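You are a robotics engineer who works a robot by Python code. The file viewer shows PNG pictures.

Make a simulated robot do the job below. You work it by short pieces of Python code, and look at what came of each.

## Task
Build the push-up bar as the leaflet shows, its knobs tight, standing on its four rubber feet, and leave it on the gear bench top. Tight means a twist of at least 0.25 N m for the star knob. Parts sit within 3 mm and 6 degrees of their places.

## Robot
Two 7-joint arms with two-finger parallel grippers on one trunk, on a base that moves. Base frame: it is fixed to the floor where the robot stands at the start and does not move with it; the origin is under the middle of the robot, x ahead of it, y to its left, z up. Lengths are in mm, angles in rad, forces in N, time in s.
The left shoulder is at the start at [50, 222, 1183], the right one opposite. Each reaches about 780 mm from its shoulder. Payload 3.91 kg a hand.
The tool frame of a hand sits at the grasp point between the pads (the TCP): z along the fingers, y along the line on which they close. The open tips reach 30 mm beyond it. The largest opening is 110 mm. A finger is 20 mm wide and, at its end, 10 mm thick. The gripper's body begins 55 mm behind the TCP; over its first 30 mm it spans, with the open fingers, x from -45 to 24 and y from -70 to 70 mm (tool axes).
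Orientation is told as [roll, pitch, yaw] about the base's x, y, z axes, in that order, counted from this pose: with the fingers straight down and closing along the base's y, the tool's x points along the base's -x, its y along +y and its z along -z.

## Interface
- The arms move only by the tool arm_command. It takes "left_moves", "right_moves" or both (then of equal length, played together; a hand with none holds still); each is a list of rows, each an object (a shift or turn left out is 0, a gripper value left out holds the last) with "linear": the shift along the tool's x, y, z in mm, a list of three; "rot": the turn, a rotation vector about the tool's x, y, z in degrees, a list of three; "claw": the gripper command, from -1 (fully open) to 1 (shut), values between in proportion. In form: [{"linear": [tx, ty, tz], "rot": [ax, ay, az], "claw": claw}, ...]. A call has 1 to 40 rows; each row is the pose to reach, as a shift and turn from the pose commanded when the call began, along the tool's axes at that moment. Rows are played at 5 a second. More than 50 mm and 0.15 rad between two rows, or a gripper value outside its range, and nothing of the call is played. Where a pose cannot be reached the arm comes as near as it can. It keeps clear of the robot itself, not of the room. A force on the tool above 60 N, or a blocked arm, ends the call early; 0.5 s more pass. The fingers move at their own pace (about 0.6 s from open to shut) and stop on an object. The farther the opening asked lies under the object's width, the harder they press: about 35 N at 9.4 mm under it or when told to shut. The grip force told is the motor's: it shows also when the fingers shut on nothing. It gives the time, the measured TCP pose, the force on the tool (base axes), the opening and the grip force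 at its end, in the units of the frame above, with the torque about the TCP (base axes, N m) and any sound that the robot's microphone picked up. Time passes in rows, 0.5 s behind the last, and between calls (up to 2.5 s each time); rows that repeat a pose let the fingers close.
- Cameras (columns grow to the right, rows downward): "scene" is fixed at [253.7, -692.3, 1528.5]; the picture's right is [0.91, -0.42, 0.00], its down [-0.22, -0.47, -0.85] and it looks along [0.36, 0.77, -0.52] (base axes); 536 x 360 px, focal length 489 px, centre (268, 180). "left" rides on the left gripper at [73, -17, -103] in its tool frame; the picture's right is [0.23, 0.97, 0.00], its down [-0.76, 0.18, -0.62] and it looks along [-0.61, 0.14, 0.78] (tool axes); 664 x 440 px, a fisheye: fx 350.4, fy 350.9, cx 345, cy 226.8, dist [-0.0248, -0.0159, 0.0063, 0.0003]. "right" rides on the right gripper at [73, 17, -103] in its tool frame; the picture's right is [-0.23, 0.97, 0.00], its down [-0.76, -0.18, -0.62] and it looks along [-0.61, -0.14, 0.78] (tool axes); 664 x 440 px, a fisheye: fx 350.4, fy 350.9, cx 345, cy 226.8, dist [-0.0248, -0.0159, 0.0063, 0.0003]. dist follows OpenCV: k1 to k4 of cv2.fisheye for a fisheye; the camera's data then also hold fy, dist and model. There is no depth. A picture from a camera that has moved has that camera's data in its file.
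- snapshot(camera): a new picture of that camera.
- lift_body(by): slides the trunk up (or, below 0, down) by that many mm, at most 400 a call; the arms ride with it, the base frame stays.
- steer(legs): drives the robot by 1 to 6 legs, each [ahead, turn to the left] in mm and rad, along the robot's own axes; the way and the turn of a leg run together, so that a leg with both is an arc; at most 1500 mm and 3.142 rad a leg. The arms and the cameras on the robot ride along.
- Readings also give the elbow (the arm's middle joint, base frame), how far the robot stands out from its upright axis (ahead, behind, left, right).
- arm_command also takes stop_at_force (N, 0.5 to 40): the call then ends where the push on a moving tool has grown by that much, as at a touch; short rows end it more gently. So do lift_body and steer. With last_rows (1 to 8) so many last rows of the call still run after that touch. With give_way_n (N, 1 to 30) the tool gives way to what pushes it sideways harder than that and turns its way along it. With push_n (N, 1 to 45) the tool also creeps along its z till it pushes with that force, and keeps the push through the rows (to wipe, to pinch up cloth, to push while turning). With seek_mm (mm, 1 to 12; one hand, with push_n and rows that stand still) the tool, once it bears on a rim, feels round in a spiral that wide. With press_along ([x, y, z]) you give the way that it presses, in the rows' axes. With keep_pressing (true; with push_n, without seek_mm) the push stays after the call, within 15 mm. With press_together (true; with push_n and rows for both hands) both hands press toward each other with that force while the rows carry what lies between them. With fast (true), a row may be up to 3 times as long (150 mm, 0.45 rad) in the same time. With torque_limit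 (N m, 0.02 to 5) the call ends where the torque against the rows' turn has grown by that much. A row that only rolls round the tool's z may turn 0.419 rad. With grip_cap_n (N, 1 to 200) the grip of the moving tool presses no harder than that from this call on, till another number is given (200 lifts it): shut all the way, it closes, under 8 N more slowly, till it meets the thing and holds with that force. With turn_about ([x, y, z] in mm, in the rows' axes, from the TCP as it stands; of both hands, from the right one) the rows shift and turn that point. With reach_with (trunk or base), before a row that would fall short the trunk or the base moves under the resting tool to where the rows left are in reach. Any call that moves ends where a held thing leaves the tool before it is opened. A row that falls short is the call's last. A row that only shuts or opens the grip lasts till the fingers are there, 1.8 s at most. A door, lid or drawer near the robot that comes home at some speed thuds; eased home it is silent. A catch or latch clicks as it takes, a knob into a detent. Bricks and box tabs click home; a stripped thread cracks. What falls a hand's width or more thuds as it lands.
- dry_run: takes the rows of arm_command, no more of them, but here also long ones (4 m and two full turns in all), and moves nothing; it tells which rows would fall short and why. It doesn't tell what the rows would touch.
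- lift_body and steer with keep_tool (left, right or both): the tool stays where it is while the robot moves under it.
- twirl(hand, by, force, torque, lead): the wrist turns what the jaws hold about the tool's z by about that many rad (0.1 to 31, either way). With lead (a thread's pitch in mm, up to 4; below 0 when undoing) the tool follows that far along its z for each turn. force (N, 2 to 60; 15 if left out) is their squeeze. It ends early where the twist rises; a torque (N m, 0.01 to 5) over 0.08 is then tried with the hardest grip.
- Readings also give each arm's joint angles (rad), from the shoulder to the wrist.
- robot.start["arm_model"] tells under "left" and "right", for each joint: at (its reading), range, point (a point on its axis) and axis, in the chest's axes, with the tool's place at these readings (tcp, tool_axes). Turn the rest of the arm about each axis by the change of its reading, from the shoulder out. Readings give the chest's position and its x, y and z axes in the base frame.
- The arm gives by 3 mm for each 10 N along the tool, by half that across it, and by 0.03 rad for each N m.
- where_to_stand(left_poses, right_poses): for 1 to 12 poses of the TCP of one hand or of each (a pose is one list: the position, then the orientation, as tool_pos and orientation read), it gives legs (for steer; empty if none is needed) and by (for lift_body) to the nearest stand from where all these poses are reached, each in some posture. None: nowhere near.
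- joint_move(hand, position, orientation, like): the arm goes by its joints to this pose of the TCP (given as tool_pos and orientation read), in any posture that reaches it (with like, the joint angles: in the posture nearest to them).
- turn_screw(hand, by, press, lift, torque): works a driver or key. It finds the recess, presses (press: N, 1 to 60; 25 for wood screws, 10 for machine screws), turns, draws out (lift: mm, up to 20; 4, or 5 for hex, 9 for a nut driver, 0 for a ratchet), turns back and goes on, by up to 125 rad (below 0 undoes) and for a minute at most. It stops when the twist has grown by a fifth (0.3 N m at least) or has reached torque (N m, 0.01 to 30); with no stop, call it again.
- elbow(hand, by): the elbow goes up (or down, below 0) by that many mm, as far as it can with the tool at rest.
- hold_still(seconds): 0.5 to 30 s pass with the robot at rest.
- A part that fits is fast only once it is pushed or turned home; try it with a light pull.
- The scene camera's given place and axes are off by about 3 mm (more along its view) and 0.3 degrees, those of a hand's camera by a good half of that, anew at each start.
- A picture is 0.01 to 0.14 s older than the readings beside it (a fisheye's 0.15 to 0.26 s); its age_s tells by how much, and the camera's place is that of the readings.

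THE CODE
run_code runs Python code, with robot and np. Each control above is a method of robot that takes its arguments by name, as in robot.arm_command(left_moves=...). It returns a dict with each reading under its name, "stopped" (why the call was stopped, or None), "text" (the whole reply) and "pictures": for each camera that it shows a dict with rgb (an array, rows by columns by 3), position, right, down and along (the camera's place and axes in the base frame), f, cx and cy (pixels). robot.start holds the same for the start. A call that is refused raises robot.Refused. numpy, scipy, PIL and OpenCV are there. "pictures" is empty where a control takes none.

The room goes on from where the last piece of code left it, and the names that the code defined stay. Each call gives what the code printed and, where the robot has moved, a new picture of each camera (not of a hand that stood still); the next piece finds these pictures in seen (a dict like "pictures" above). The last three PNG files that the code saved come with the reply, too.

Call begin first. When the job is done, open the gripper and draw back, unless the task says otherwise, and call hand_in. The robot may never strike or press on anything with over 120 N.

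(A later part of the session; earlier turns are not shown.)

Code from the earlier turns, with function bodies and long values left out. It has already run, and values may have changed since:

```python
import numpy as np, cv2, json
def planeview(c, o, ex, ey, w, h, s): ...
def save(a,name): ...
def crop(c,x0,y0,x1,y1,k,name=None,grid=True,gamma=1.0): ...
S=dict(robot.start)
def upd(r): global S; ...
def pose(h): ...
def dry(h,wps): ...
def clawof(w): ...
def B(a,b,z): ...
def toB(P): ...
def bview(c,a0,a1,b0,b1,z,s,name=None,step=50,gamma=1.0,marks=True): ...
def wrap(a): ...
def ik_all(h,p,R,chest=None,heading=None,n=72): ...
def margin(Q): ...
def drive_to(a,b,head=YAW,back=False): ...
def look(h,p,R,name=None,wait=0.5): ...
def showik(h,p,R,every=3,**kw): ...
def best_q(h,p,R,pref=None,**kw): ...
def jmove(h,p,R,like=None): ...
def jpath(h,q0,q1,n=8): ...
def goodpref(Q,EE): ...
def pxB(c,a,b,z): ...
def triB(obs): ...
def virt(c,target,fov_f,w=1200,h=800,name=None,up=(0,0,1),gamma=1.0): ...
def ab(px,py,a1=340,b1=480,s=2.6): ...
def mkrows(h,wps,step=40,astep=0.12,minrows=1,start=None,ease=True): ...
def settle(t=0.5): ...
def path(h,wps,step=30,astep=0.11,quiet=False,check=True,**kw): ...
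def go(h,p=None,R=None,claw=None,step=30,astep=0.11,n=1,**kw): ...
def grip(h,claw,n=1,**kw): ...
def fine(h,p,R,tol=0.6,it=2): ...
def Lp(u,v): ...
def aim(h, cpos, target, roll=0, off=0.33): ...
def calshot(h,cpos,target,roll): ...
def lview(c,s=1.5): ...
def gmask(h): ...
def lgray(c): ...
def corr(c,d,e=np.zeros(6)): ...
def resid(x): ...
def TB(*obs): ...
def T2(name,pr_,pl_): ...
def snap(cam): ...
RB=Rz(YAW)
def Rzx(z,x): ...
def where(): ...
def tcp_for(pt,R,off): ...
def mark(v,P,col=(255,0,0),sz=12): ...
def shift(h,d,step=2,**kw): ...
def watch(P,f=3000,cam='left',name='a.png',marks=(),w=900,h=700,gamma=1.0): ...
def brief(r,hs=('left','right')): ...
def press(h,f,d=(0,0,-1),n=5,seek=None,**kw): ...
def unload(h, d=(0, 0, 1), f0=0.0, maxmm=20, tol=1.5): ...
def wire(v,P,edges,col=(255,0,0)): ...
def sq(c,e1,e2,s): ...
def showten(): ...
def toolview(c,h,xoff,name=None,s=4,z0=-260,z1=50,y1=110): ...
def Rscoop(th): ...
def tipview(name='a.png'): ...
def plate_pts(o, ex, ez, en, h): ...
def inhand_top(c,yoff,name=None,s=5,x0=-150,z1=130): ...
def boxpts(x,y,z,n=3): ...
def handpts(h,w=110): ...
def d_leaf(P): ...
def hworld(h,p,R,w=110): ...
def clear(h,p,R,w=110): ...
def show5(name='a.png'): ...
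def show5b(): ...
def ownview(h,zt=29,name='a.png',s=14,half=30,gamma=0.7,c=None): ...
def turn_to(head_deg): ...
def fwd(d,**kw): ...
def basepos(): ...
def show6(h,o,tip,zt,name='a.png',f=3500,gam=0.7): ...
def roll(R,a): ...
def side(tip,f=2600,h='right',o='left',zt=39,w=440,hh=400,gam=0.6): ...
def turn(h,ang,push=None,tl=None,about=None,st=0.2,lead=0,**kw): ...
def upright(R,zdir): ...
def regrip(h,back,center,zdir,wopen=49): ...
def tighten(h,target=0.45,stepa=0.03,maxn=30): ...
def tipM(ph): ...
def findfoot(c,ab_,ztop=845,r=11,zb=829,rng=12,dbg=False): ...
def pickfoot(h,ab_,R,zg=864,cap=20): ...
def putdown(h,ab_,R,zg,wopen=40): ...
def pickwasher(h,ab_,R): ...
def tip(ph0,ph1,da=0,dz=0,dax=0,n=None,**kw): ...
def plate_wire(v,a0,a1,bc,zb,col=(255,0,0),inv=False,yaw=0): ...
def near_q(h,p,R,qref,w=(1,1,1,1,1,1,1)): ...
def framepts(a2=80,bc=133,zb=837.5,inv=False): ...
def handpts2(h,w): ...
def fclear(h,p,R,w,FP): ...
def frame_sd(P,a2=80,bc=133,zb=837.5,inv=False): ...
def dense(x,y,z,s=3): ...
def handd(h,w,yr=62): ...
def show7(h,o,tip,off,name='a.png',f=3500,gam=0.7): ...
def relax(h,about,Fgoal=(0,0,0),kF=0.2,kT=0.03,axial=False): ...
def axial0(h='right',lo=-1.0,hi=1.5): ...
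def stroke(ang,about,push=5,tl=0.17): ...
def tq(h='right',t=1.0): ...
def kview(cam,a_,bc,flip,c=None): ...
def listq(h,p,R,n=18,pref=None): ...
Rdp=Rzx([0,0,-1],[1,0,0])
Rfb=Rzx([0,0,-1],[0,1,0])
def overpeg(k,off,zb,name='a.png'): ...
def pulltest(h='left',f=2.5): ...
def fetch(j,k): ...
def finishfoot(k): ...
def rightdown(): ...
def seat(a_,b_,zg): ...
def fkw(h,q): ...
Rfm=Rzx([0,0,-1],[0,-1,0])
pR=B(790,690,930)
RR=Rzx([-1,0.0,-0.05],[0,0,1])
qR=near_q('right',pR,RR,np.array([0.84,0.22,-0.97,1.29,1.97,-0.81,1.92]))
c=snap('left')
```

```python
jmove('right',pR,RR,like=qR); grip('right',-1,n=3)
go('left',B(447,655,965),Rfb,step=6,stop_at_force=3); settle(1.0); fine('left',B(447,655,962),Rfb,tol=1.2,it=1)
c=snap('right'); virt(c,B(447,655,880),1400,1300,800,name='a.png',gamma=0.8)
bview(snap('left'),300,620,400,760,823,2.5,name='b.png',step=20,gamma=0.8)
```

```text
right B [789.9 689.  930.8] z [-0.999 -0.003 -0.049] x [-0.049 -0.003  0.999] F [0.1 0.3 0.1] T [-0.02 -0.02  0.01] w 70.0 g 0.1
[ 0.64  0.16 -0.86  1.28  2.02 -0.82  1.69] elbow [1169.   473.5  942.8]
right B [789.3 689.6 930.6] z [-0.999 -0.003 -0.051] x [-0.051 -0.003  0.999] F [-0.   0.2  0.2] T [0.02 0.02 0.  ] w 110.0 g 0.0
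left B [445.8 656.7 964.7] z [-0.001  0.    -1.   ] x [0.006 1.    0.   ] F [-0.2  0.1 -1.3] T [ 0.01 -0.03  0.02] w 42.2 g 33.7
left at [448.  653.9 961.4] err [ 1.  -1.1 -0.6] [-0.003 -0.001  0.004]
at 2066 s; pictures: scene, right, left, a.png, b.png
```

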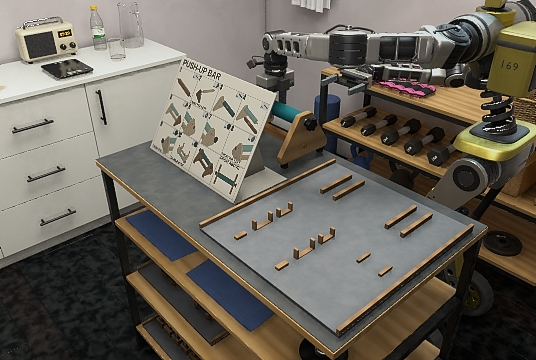

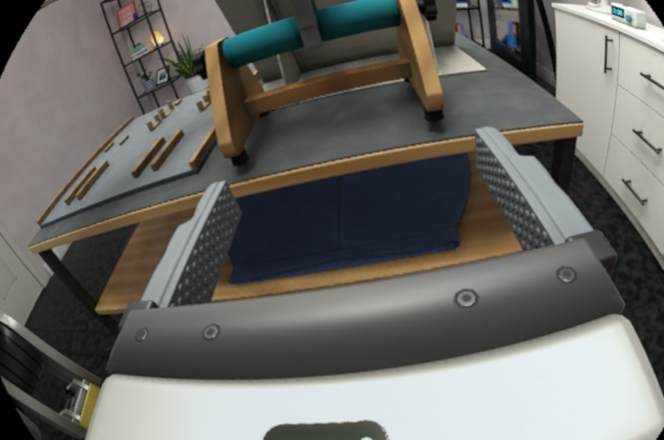

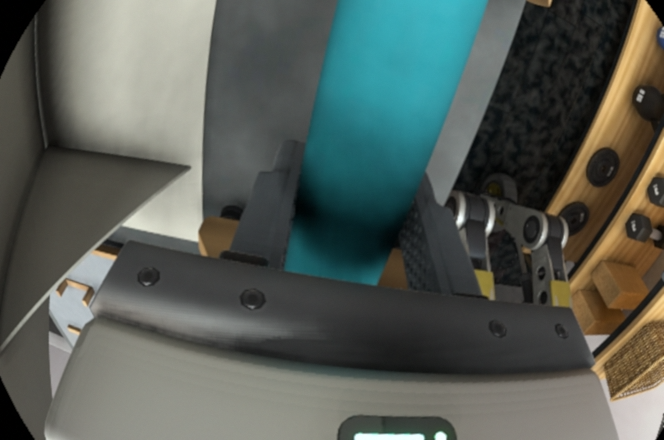

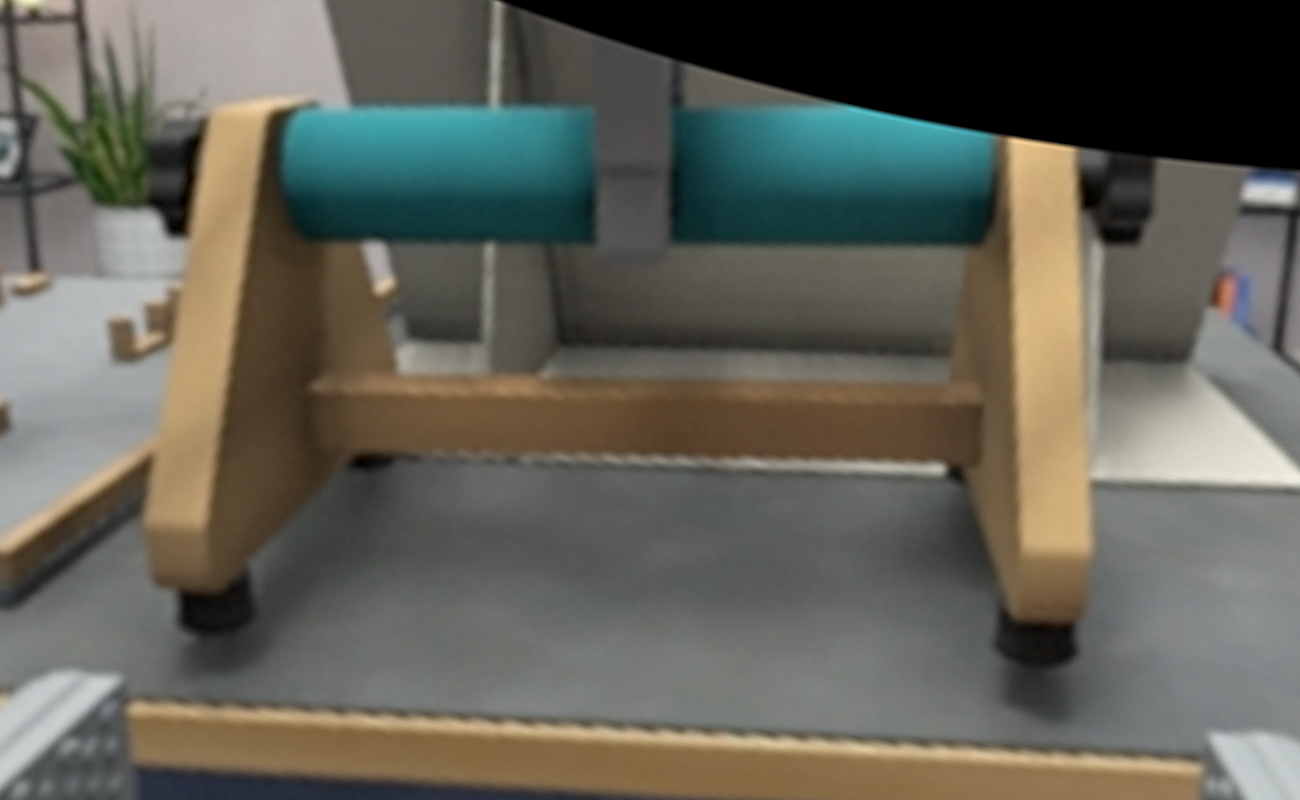

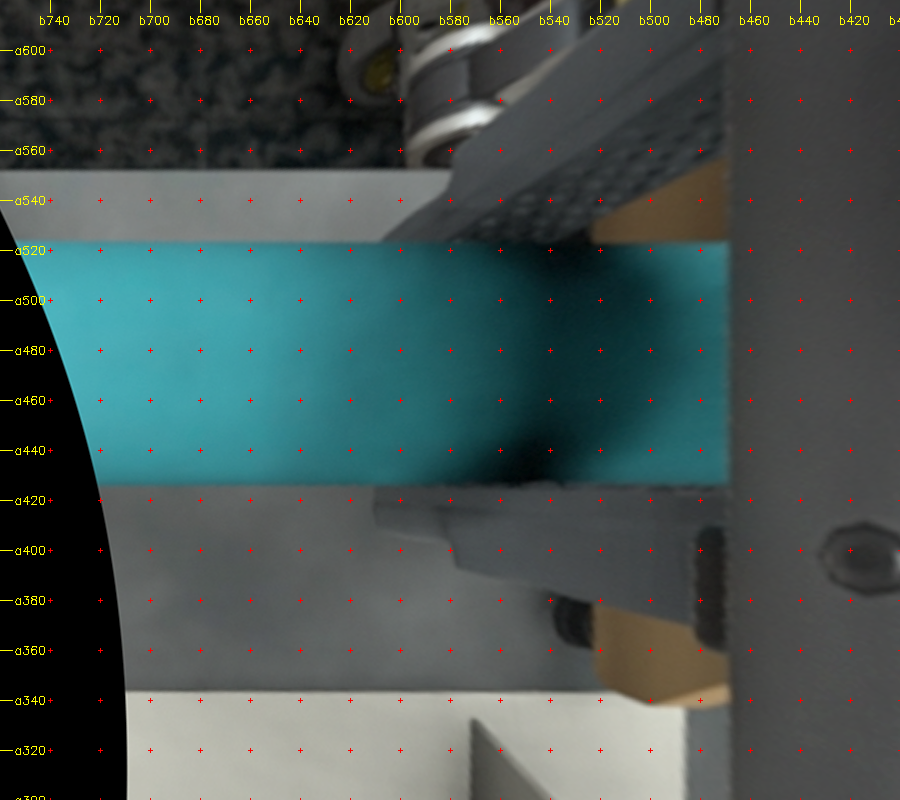

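```python
F0=np.array(settle(1.5)['left_mean force']); print(F0)
for i in range(14):
    shift('left',[0,0,-1.8],step=0.9,quiet=True); r=settle(); d=np.array(r['left_mean force'])-F0
    print(toB(pose('left')[0]),(RB.T@d).round(1),(RB.T@np.array(r['left_torque'])).round(2))
    if d[2]>5.5: break
c=snap('right'); virt(c,B(447,655,880),1400,1300,800,name='a.png',gamma=0.8)
```

```text
[ 0.13  0.07 -0.92]
[448.4 653.3 958.9] [-0.3  0.1 -0.2] [ 0.03 -0.01 -0.03]
[448.1 652.9 956.9] [-0.1 -0.5  0.2] [0.03 0.03 0.01]
[448.6 653.5 955.7] [ 0.  -0.4 -0.1] [-0.    0.02 -0.01]
[448.7 654.1 955. ] [-0.  -0.3 -0. ] [-0.02  0.01 -0.01]
[449.2 652.6 951.4] [ 0.2 -0.1 -0.5] [-0.04 -0.03  0.  ]
[448.3 654.3 950.9] [0.2 0.6 0.5] [-0.15  0.01  0.06]
[448.1 653.6 948.8] [-0.1  0.5  1.4] [-0.1   0.01  0.  ]
[448.2 652.6 948.1] [ 0.1 -0.1  2.9] [-0.24 -0.04  0.04]
[448.4 652.6 947.9] [-0.7  0.5  6.5] [-0.22  0.   -0.01]
at 2078 s; pictures: scene, left, a.png
```

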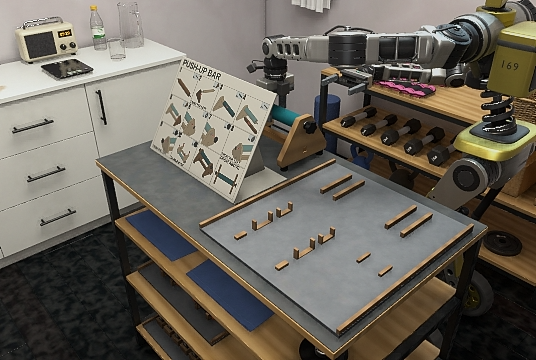

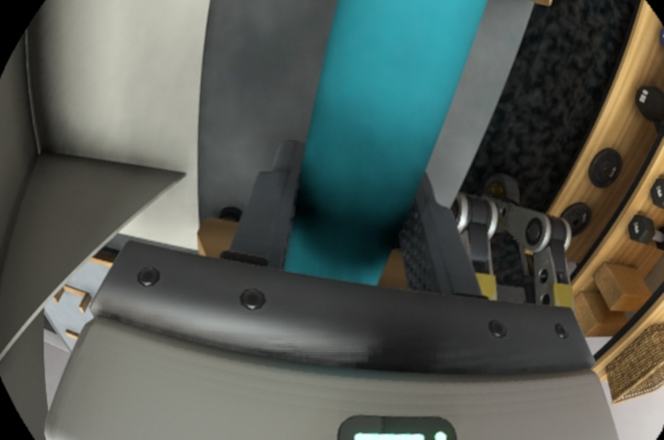

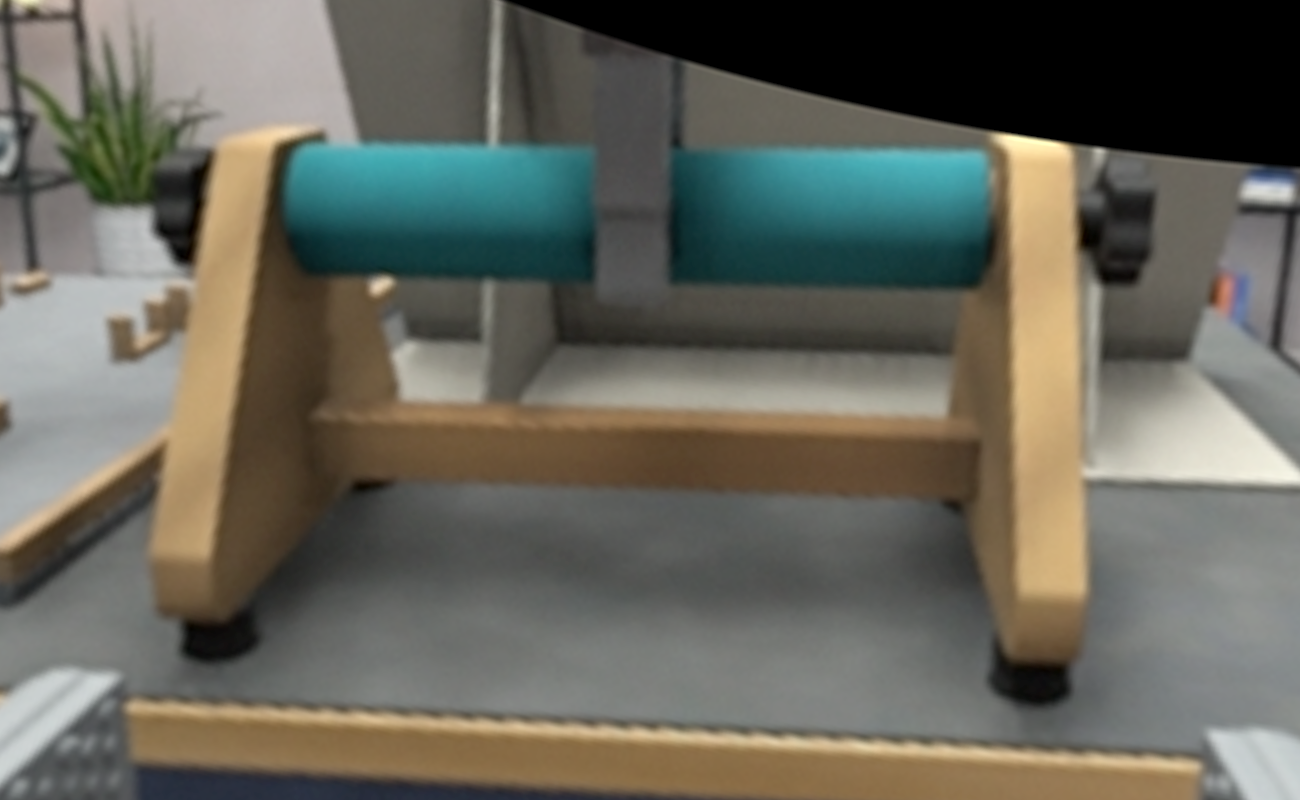

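```python
grip('left',clawof(48),n=2); grip('left',clawof(66),n=2)
shift('left',[0,0,45],step=4,quiet=True)
go('left',B(460,720,1120),Rfb,step=15,claw=-1); settle(); print(np.round(S['left_joint angles'],2))
c=snap('left'); bview(c,320,580,440,820,823,3,name='a.png',step=20,gamma=0.8,marks=False)
go('right',B(720,660,905),Rzx([-1,0,0.1],[0,0,1]),step=12); settle()
c=snap('right'); virt(c,B(447,653,890),1300,1400,850,name='b.png',gamma=0.8)
```

```text
left B [448.5 652.4 947.9] z [ 0.002 -0.006 -1.   ] x [-0.003  1.    -0.006] F [ 0.7 -0.4 -0.1] T [0.01 0.02 0.  ] w 48.0 g 0.1
left B [448.5 652.4 948. ] z [ 0.002 -0.006 -1.   ] x [-0.003  1.    -0.006] F [-0.   0.2  1. ] T [-0.   -0.01  0.01] w 65.8 g 0.0
left B [ 456.8  718.7 1122. ] z [ 0.     0.003 -1.   ] x [0.004 1.    0.003] F [-0.   0.3 -0.2] T [-0.01  0.01 -0.01] w 109.9 g 0.1
[ 2.09  0.98 -1.96  1.09 -1.34  1.74  0.06]
right B [720.3 659.9 903.8] z [-0.995 -0.002  0.099] x [0.099 0.007 0.995] F [-0.3 -1.1 -0.8] T [-0.03 -0.04  0.02] w 110.0 g 0.0
at 2090 s; pictures: scene, right, left, a.png, b.png
```

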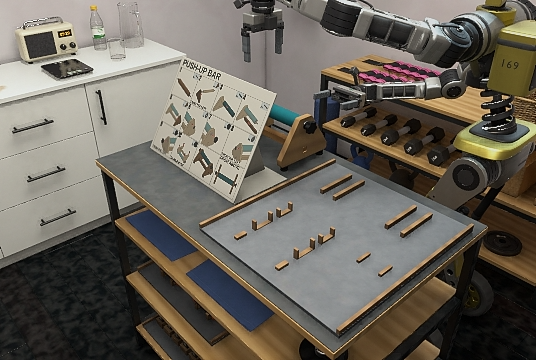

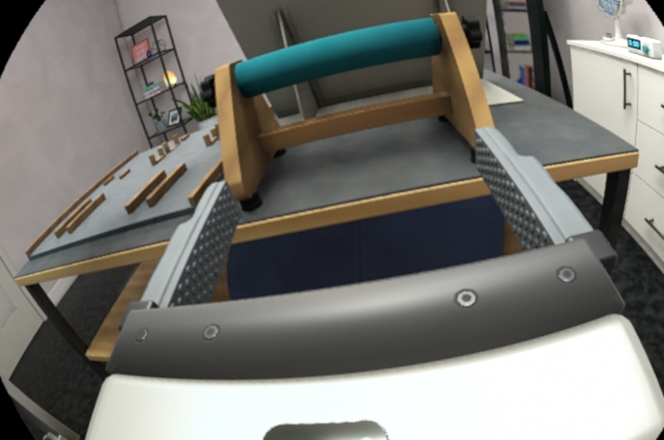

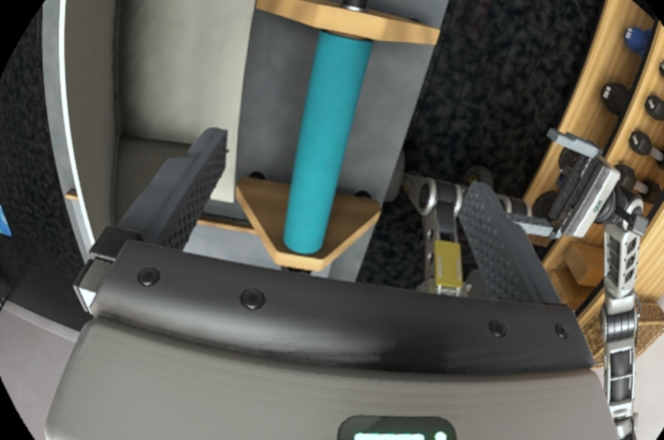

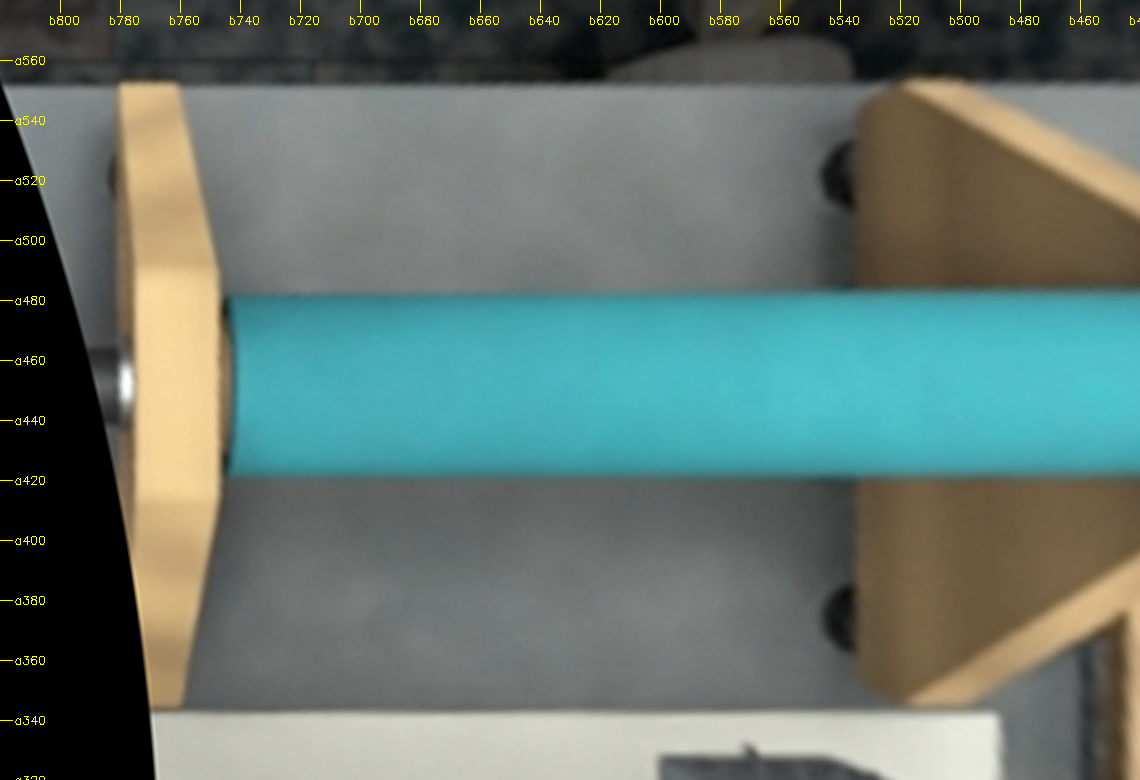

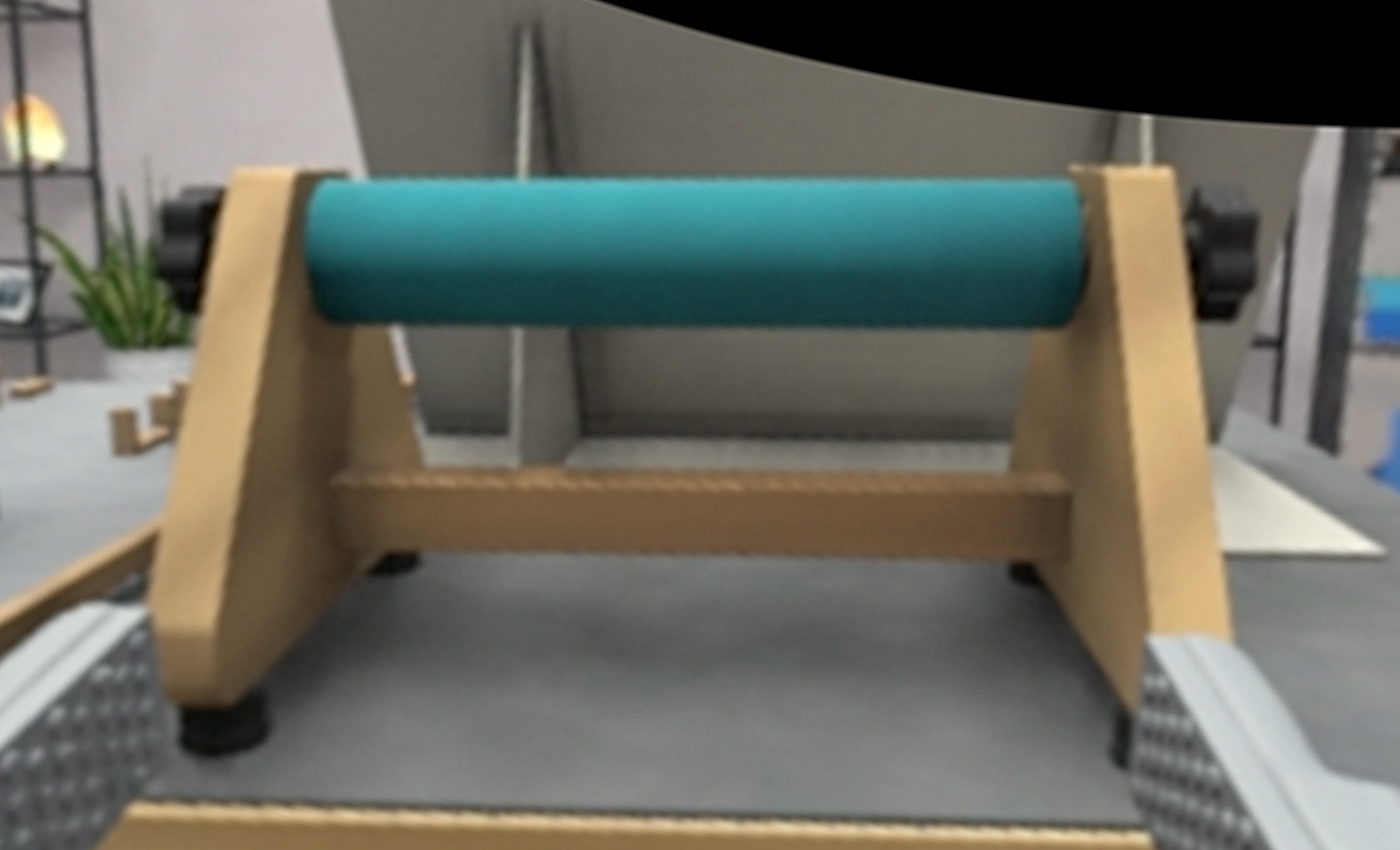

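```python
go('right',B(800,660,930),Rzx([-1,0,-0.05],[0,0,1]),step=15,quiet=True)
def endview(bf,sgn):
    go('left',B(448,bf-17,1060),Rdp,step=20,astep=0.13,quiet=True); go('left',B(448,bf-17,1015),Rdp,step=10,quiet=True); settle()
    c=snap('left'); print(toB(c['position']))
    b0,b1=(bf-20,bf+50) if sgn>0 else (bf-50,bf+20)
    a=bview(c,410,490,b0,b1,943,10,step=10,gamma=0.6); go('left',B(448,bf-17,1060),Rdp,step=15,quiet=True); return a,c
a,cE1=endview(762.5,1); b,cE2=endview(542.5,-1)
save(np.hstack([a,b]),'a.png')
```

```text
[ 520.9  763.6 1119.8]
[ 523.   545.7 1117.6]
at 2108 s; pictures: scene, right, left, a.png
```

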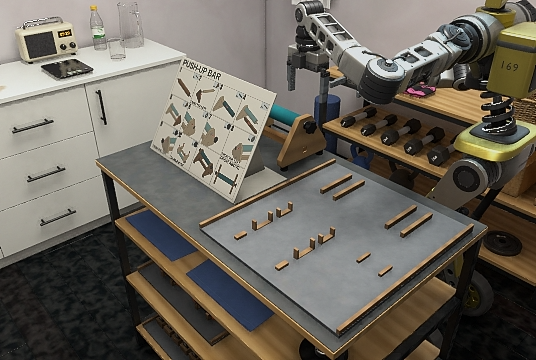

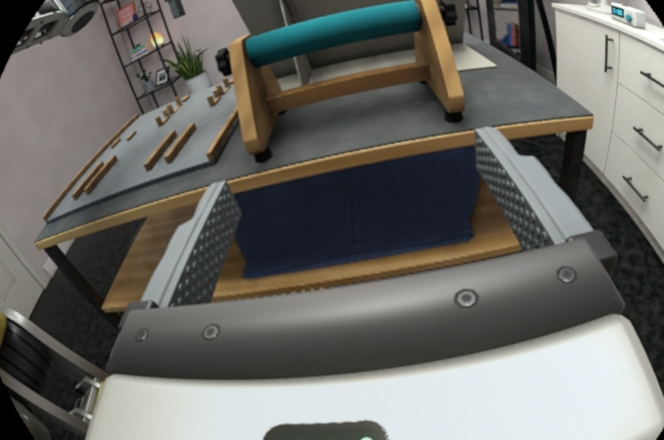

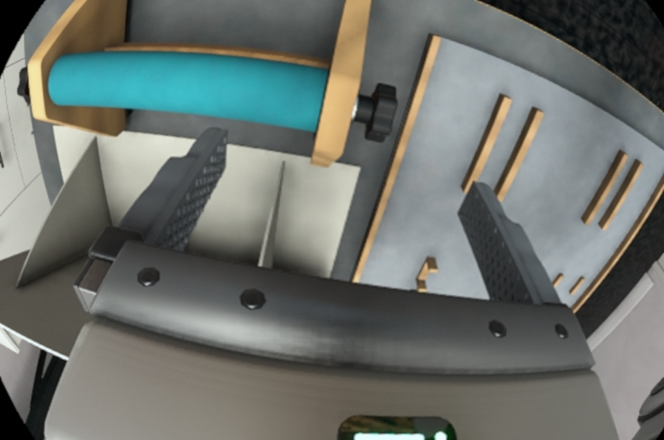

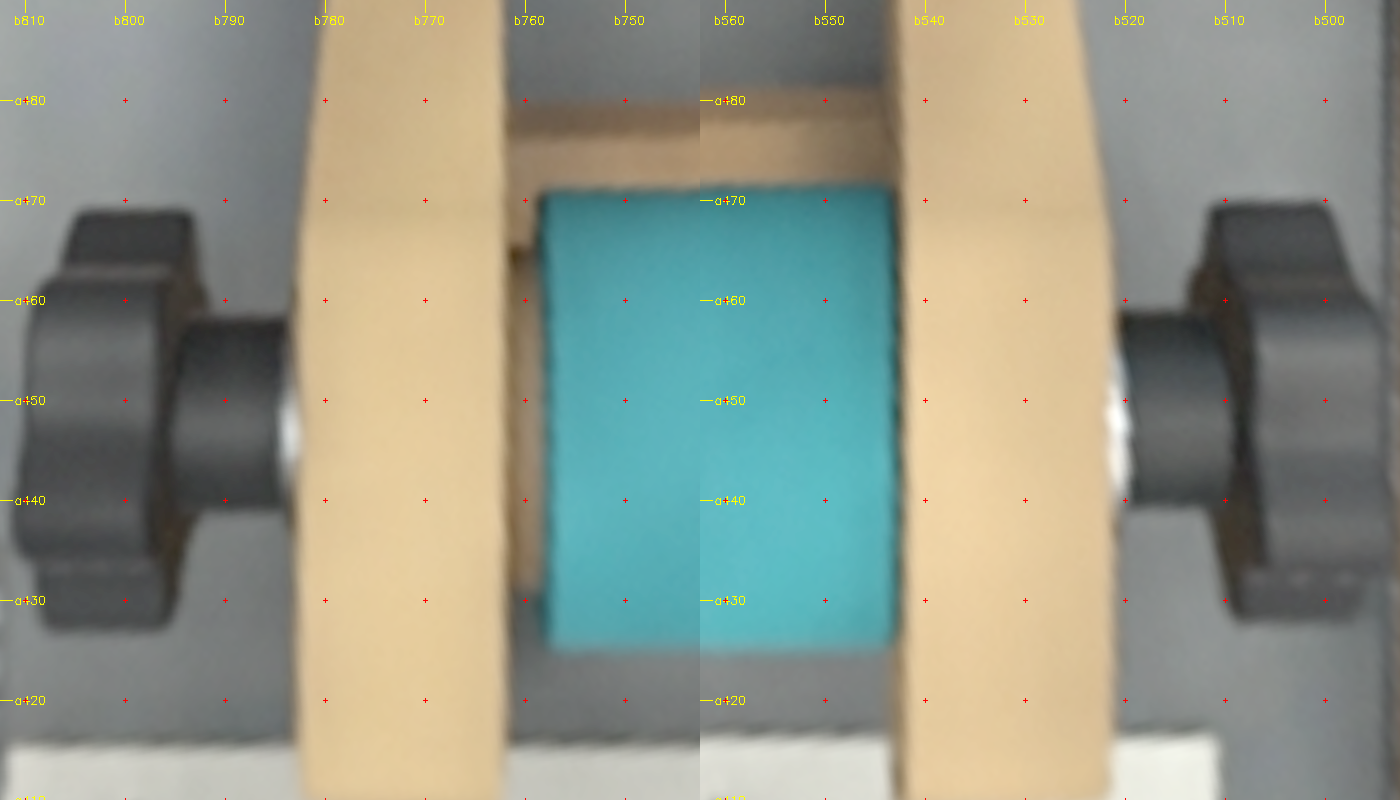

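```python
go('left',B(448.3,700,1050),Rfb,step=20,astep=0.13,claw=clawof(58),quiet=True)
go('left',B(448.3,700,985),Rfb,step=12,quiet=True)
go('left',B(448.3,700,950),Rfb,step=3,stop_at_force=3); fine('left',B(448.3,700,950),Rfb,tol=0.8)
def gapview():
    c=snap('left'); p,R=c['tp'],c['tR']; zt=p[2]-962
    a=planeview(c,p+R@np.array([75,-22,zt]),R[:,1],-R[:,0],44,30,12); a=np.ascontiguousarray((255*(a/255.)**0.7).astype(np.uint8))
    for x in range(50,75,5): cv2.line(a,(0,int((75-x)*12)),(14,int((75-x)*12)),(255,0,0),1); cv2.putText(a,str(x),(16,int((75-x)*12)+4),0,0.4,(255,255,0),1)
    return a
g0=gapview()
grip('left',clawof(47),n=2); grip('left',1,n=7,grip_cap_n=8); brief(settle(1.0),('left',))
g1=gapview(); save(np.hstack([g0,g1]),'a.png')
```

```text
left B [447.3 700.7 951.1] z [ 0.001 -0.006 -1.   ] x [-0.     1.    -0.006] F [ 0.6 -0.2  0.6] T [-0.02  0.01 -0.01] w 57.7 g 0.1
left at [447.7 700.7 948.8] err [-0.6  0.7 -1.2] [-0.006 -0.002  0.002]
left B [447.4 701.9 949.3] z [-0.    -0.004 -1.   ] x [ 0.003  1.    -0.004] F [-0.  -0.4  0.4] T [-0.02 -0.    0.03] w 46.7 g 0.0
left B [447.5 701.9 949.2] z [-0.    -0.004 -1.   ] x [ 0.003  1.    -0.004] F [-0.2  0.9  0.1] T [ 0.02  0.03 -0.04] w 42.5 g 6.7
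left B [447.5 701.9 949.1] z [-0.    -0.004 -1.   ] x [ 0.003  1.    -0.004] F [ 0.8  0.2 -0.1] T [ 0.03 -0.05 -0.01] w 42.5 g 6.4
at 2122 s; pictures: scene, left, a.png
```

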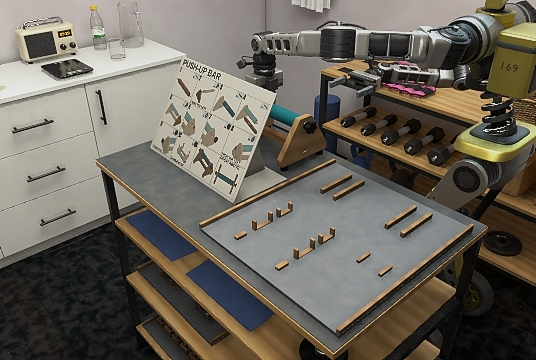

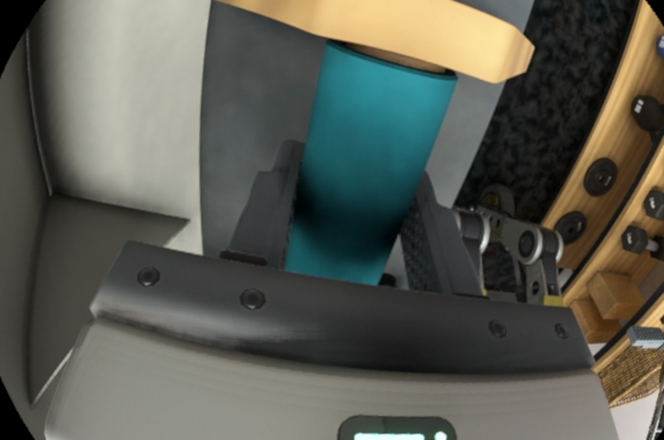

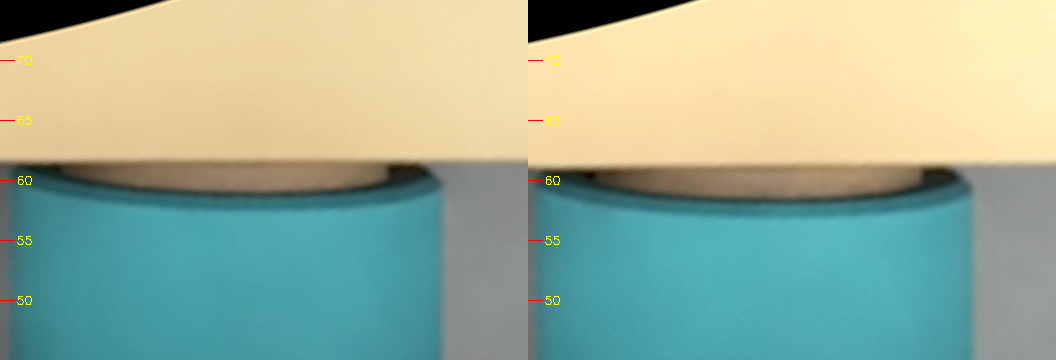

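```python
def edgepx(a):
    g=a[:,470:520].astype(float).mean(1); s=g[:,0]-g[:,2]; d=-np.gradient(cv2.GaussianBlur(s[:,None],(0,0),2)[:,0]); return int(np.argmax(d[100:260])+100)
e0=edgepx(g1); print(e0); ims=[g1]
for i in range(7):
    shift('left',[0,0.6,0],step=0.6,quiet=True); r=settle(); g=gapview(); e=edgepx(g); mv=(e-e0)/12/1.07
    print(toB(pose('left')[0]),(RB.T@np.array(r['left_mean force'])).round(1),'moved %.1f'%mv)
    if mv>1.45 or abs((RB.T@np.array(r['left_mean force']))[1])>3.5: break
ims.append(g); save(np.hstack(ims),'a.png')
```

```text
165
[447.5 701.9 949.1] [0.7 0.2 0.5] moved 0.0
[447.5 701.9 949.1] [-0.  -0.3  0. ] moved 0.0
[448.  701.6 948.5] [-0.2 -0.4 -0.1] moved 0.8
[448.  701.6 948.6] [-0.1  0.1  0.1] moved 0.8
[448.  702.1 949.2] [-0.3  0.1  0.2] moved 1.5
at 2127 s; pictures: scene, a.png
```

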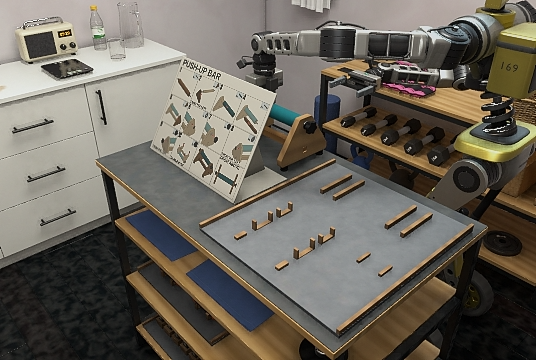

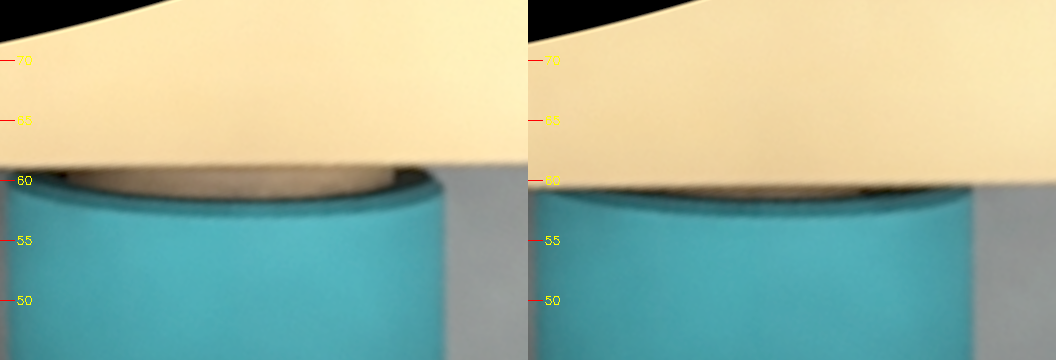

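```python
upd(robot.arm_command(left_moves=[{'claw':clawof(50)}]*2,grip_cap_n=200)); grip('left',clawof(66),n=2)
shift('left',[0,0,45],step=4,quiet=True); go('left',B(448,705,1060),Rfb,step=15,claw=-1,quiet=True)
a,cE1=endview(762.5,1); b,cE2=endview(542.5,-1)
save(np.hstack([a,b]),'a.png')
```

```text
left B [448.3 702.3 949.2] z [-0.    -0.006 -1.   ] x [ 0.005  1.    -0.006] F [ 0.2  0.4 -0.1] T [ 0.02 -0.03  0.01] w 66.3 g 0.1
[ 520.1  764.4 1120.4]
[ 522.9  544.2 1120.1]
at 2148 s; pictures: scene, left, a.png
```

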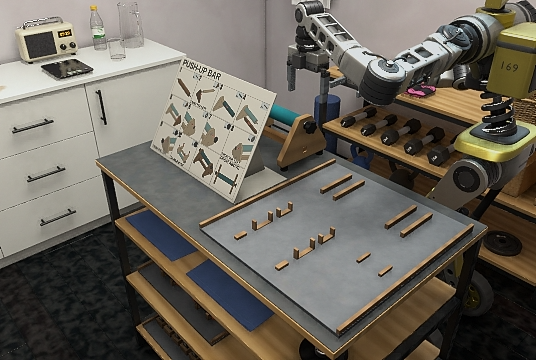

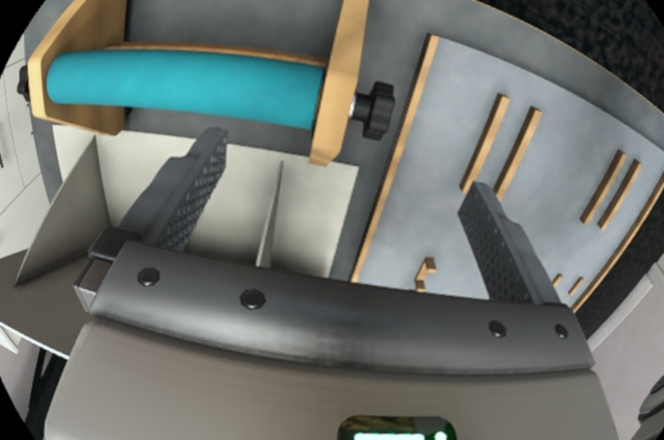

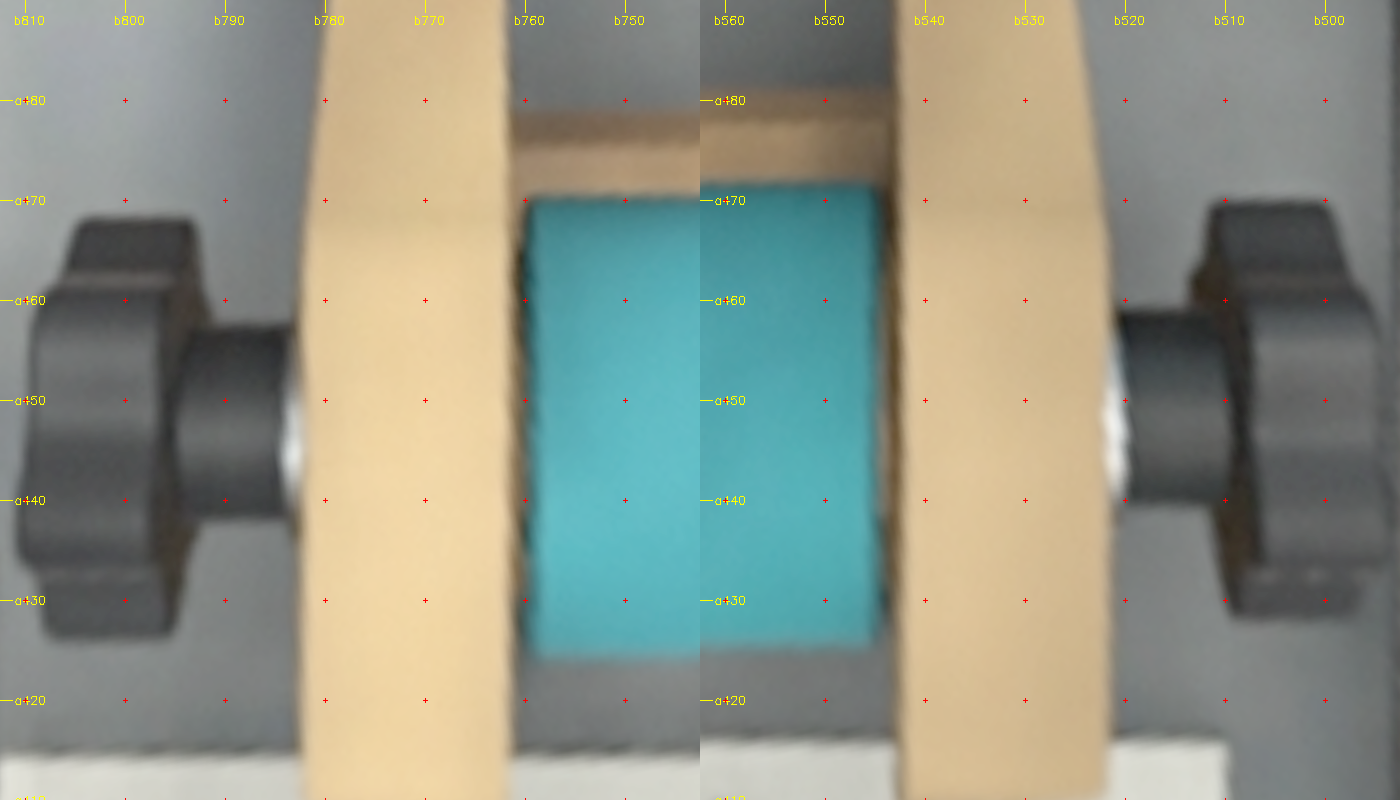

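```python
go('left',B(500,560,1120),Rdp,step=15,quiet=True)
go('left',B(680,560,1150),Rdp,step=20); clear('left',*pose('left'))
upd(robot.hold_still(seconds=3))
c=snap('right'); virt(c,B(447,653,885),1450,1300,780,name='a.png',gamma=0.8)
crop(snap('scene'),140,30,500,345,3,name='b.png',grid=False)
brief(settle())
```

```text
left B [ 681.8  561.1 1151.1] z [ 0.    -0.002 -1.   ] x [1.    0.003 0.   ] F [-0.1  0.1  0.9] T [ 0.    0.01 -0.03] w 110.2 g 0.1
clear: leaflet 359 lowest 1121 other hand 200
left B [ 681.4  561.2 1151. ] z [ 0.001 -0.002 -1.   ] x [1.    0.003 0.001] F [0.3 0.4 0. ] T [0.03 0.   0.01] w 110.2 g 0.0
right B [800.7 660.5 928.3] z [-0.999  0.005 -0.048] x [-0.048 -0.003  0.999] F [-0.3 -0.2  0. ] T [-0.03  0.02  0.03] w 110.0 g 0.1
at 2157 s; pictures: scene, left, a.png, b.png
```

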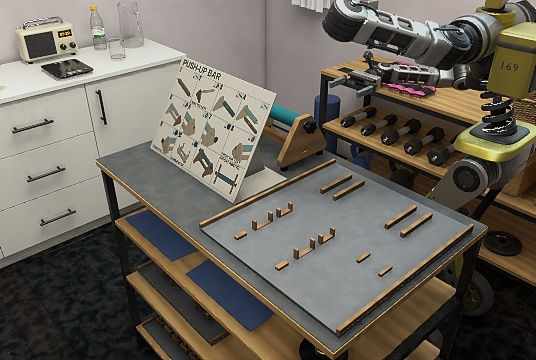

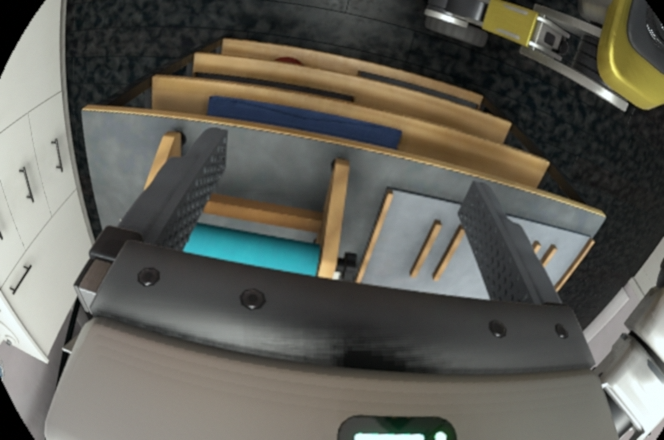

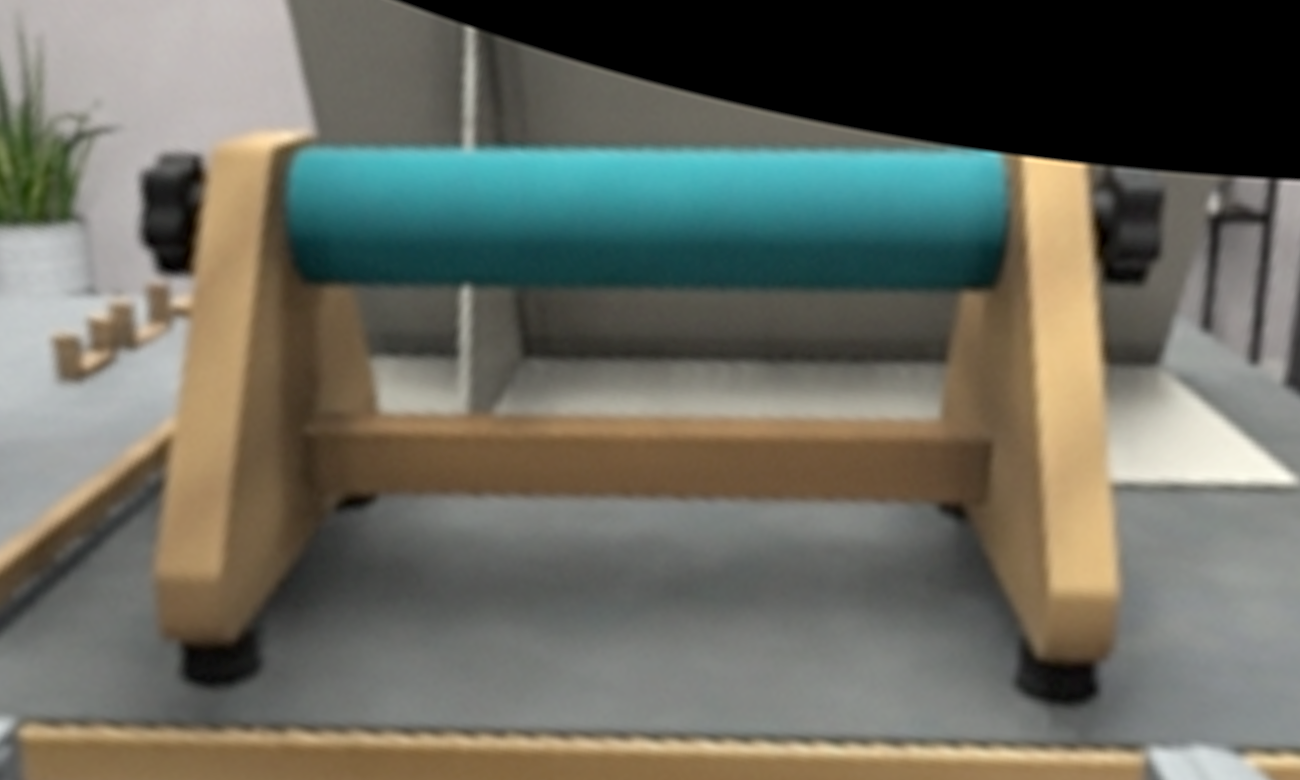

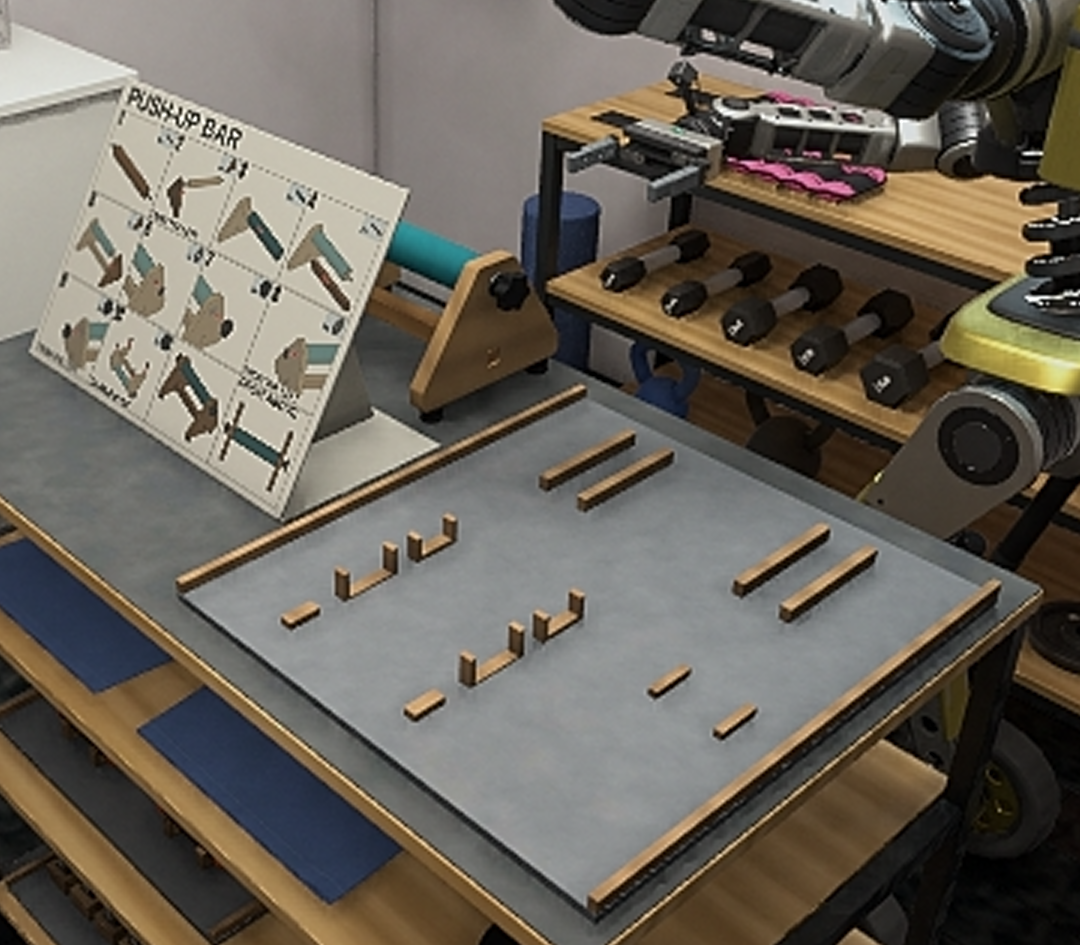

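Request:
hand_in()

```text
Handed in.
```

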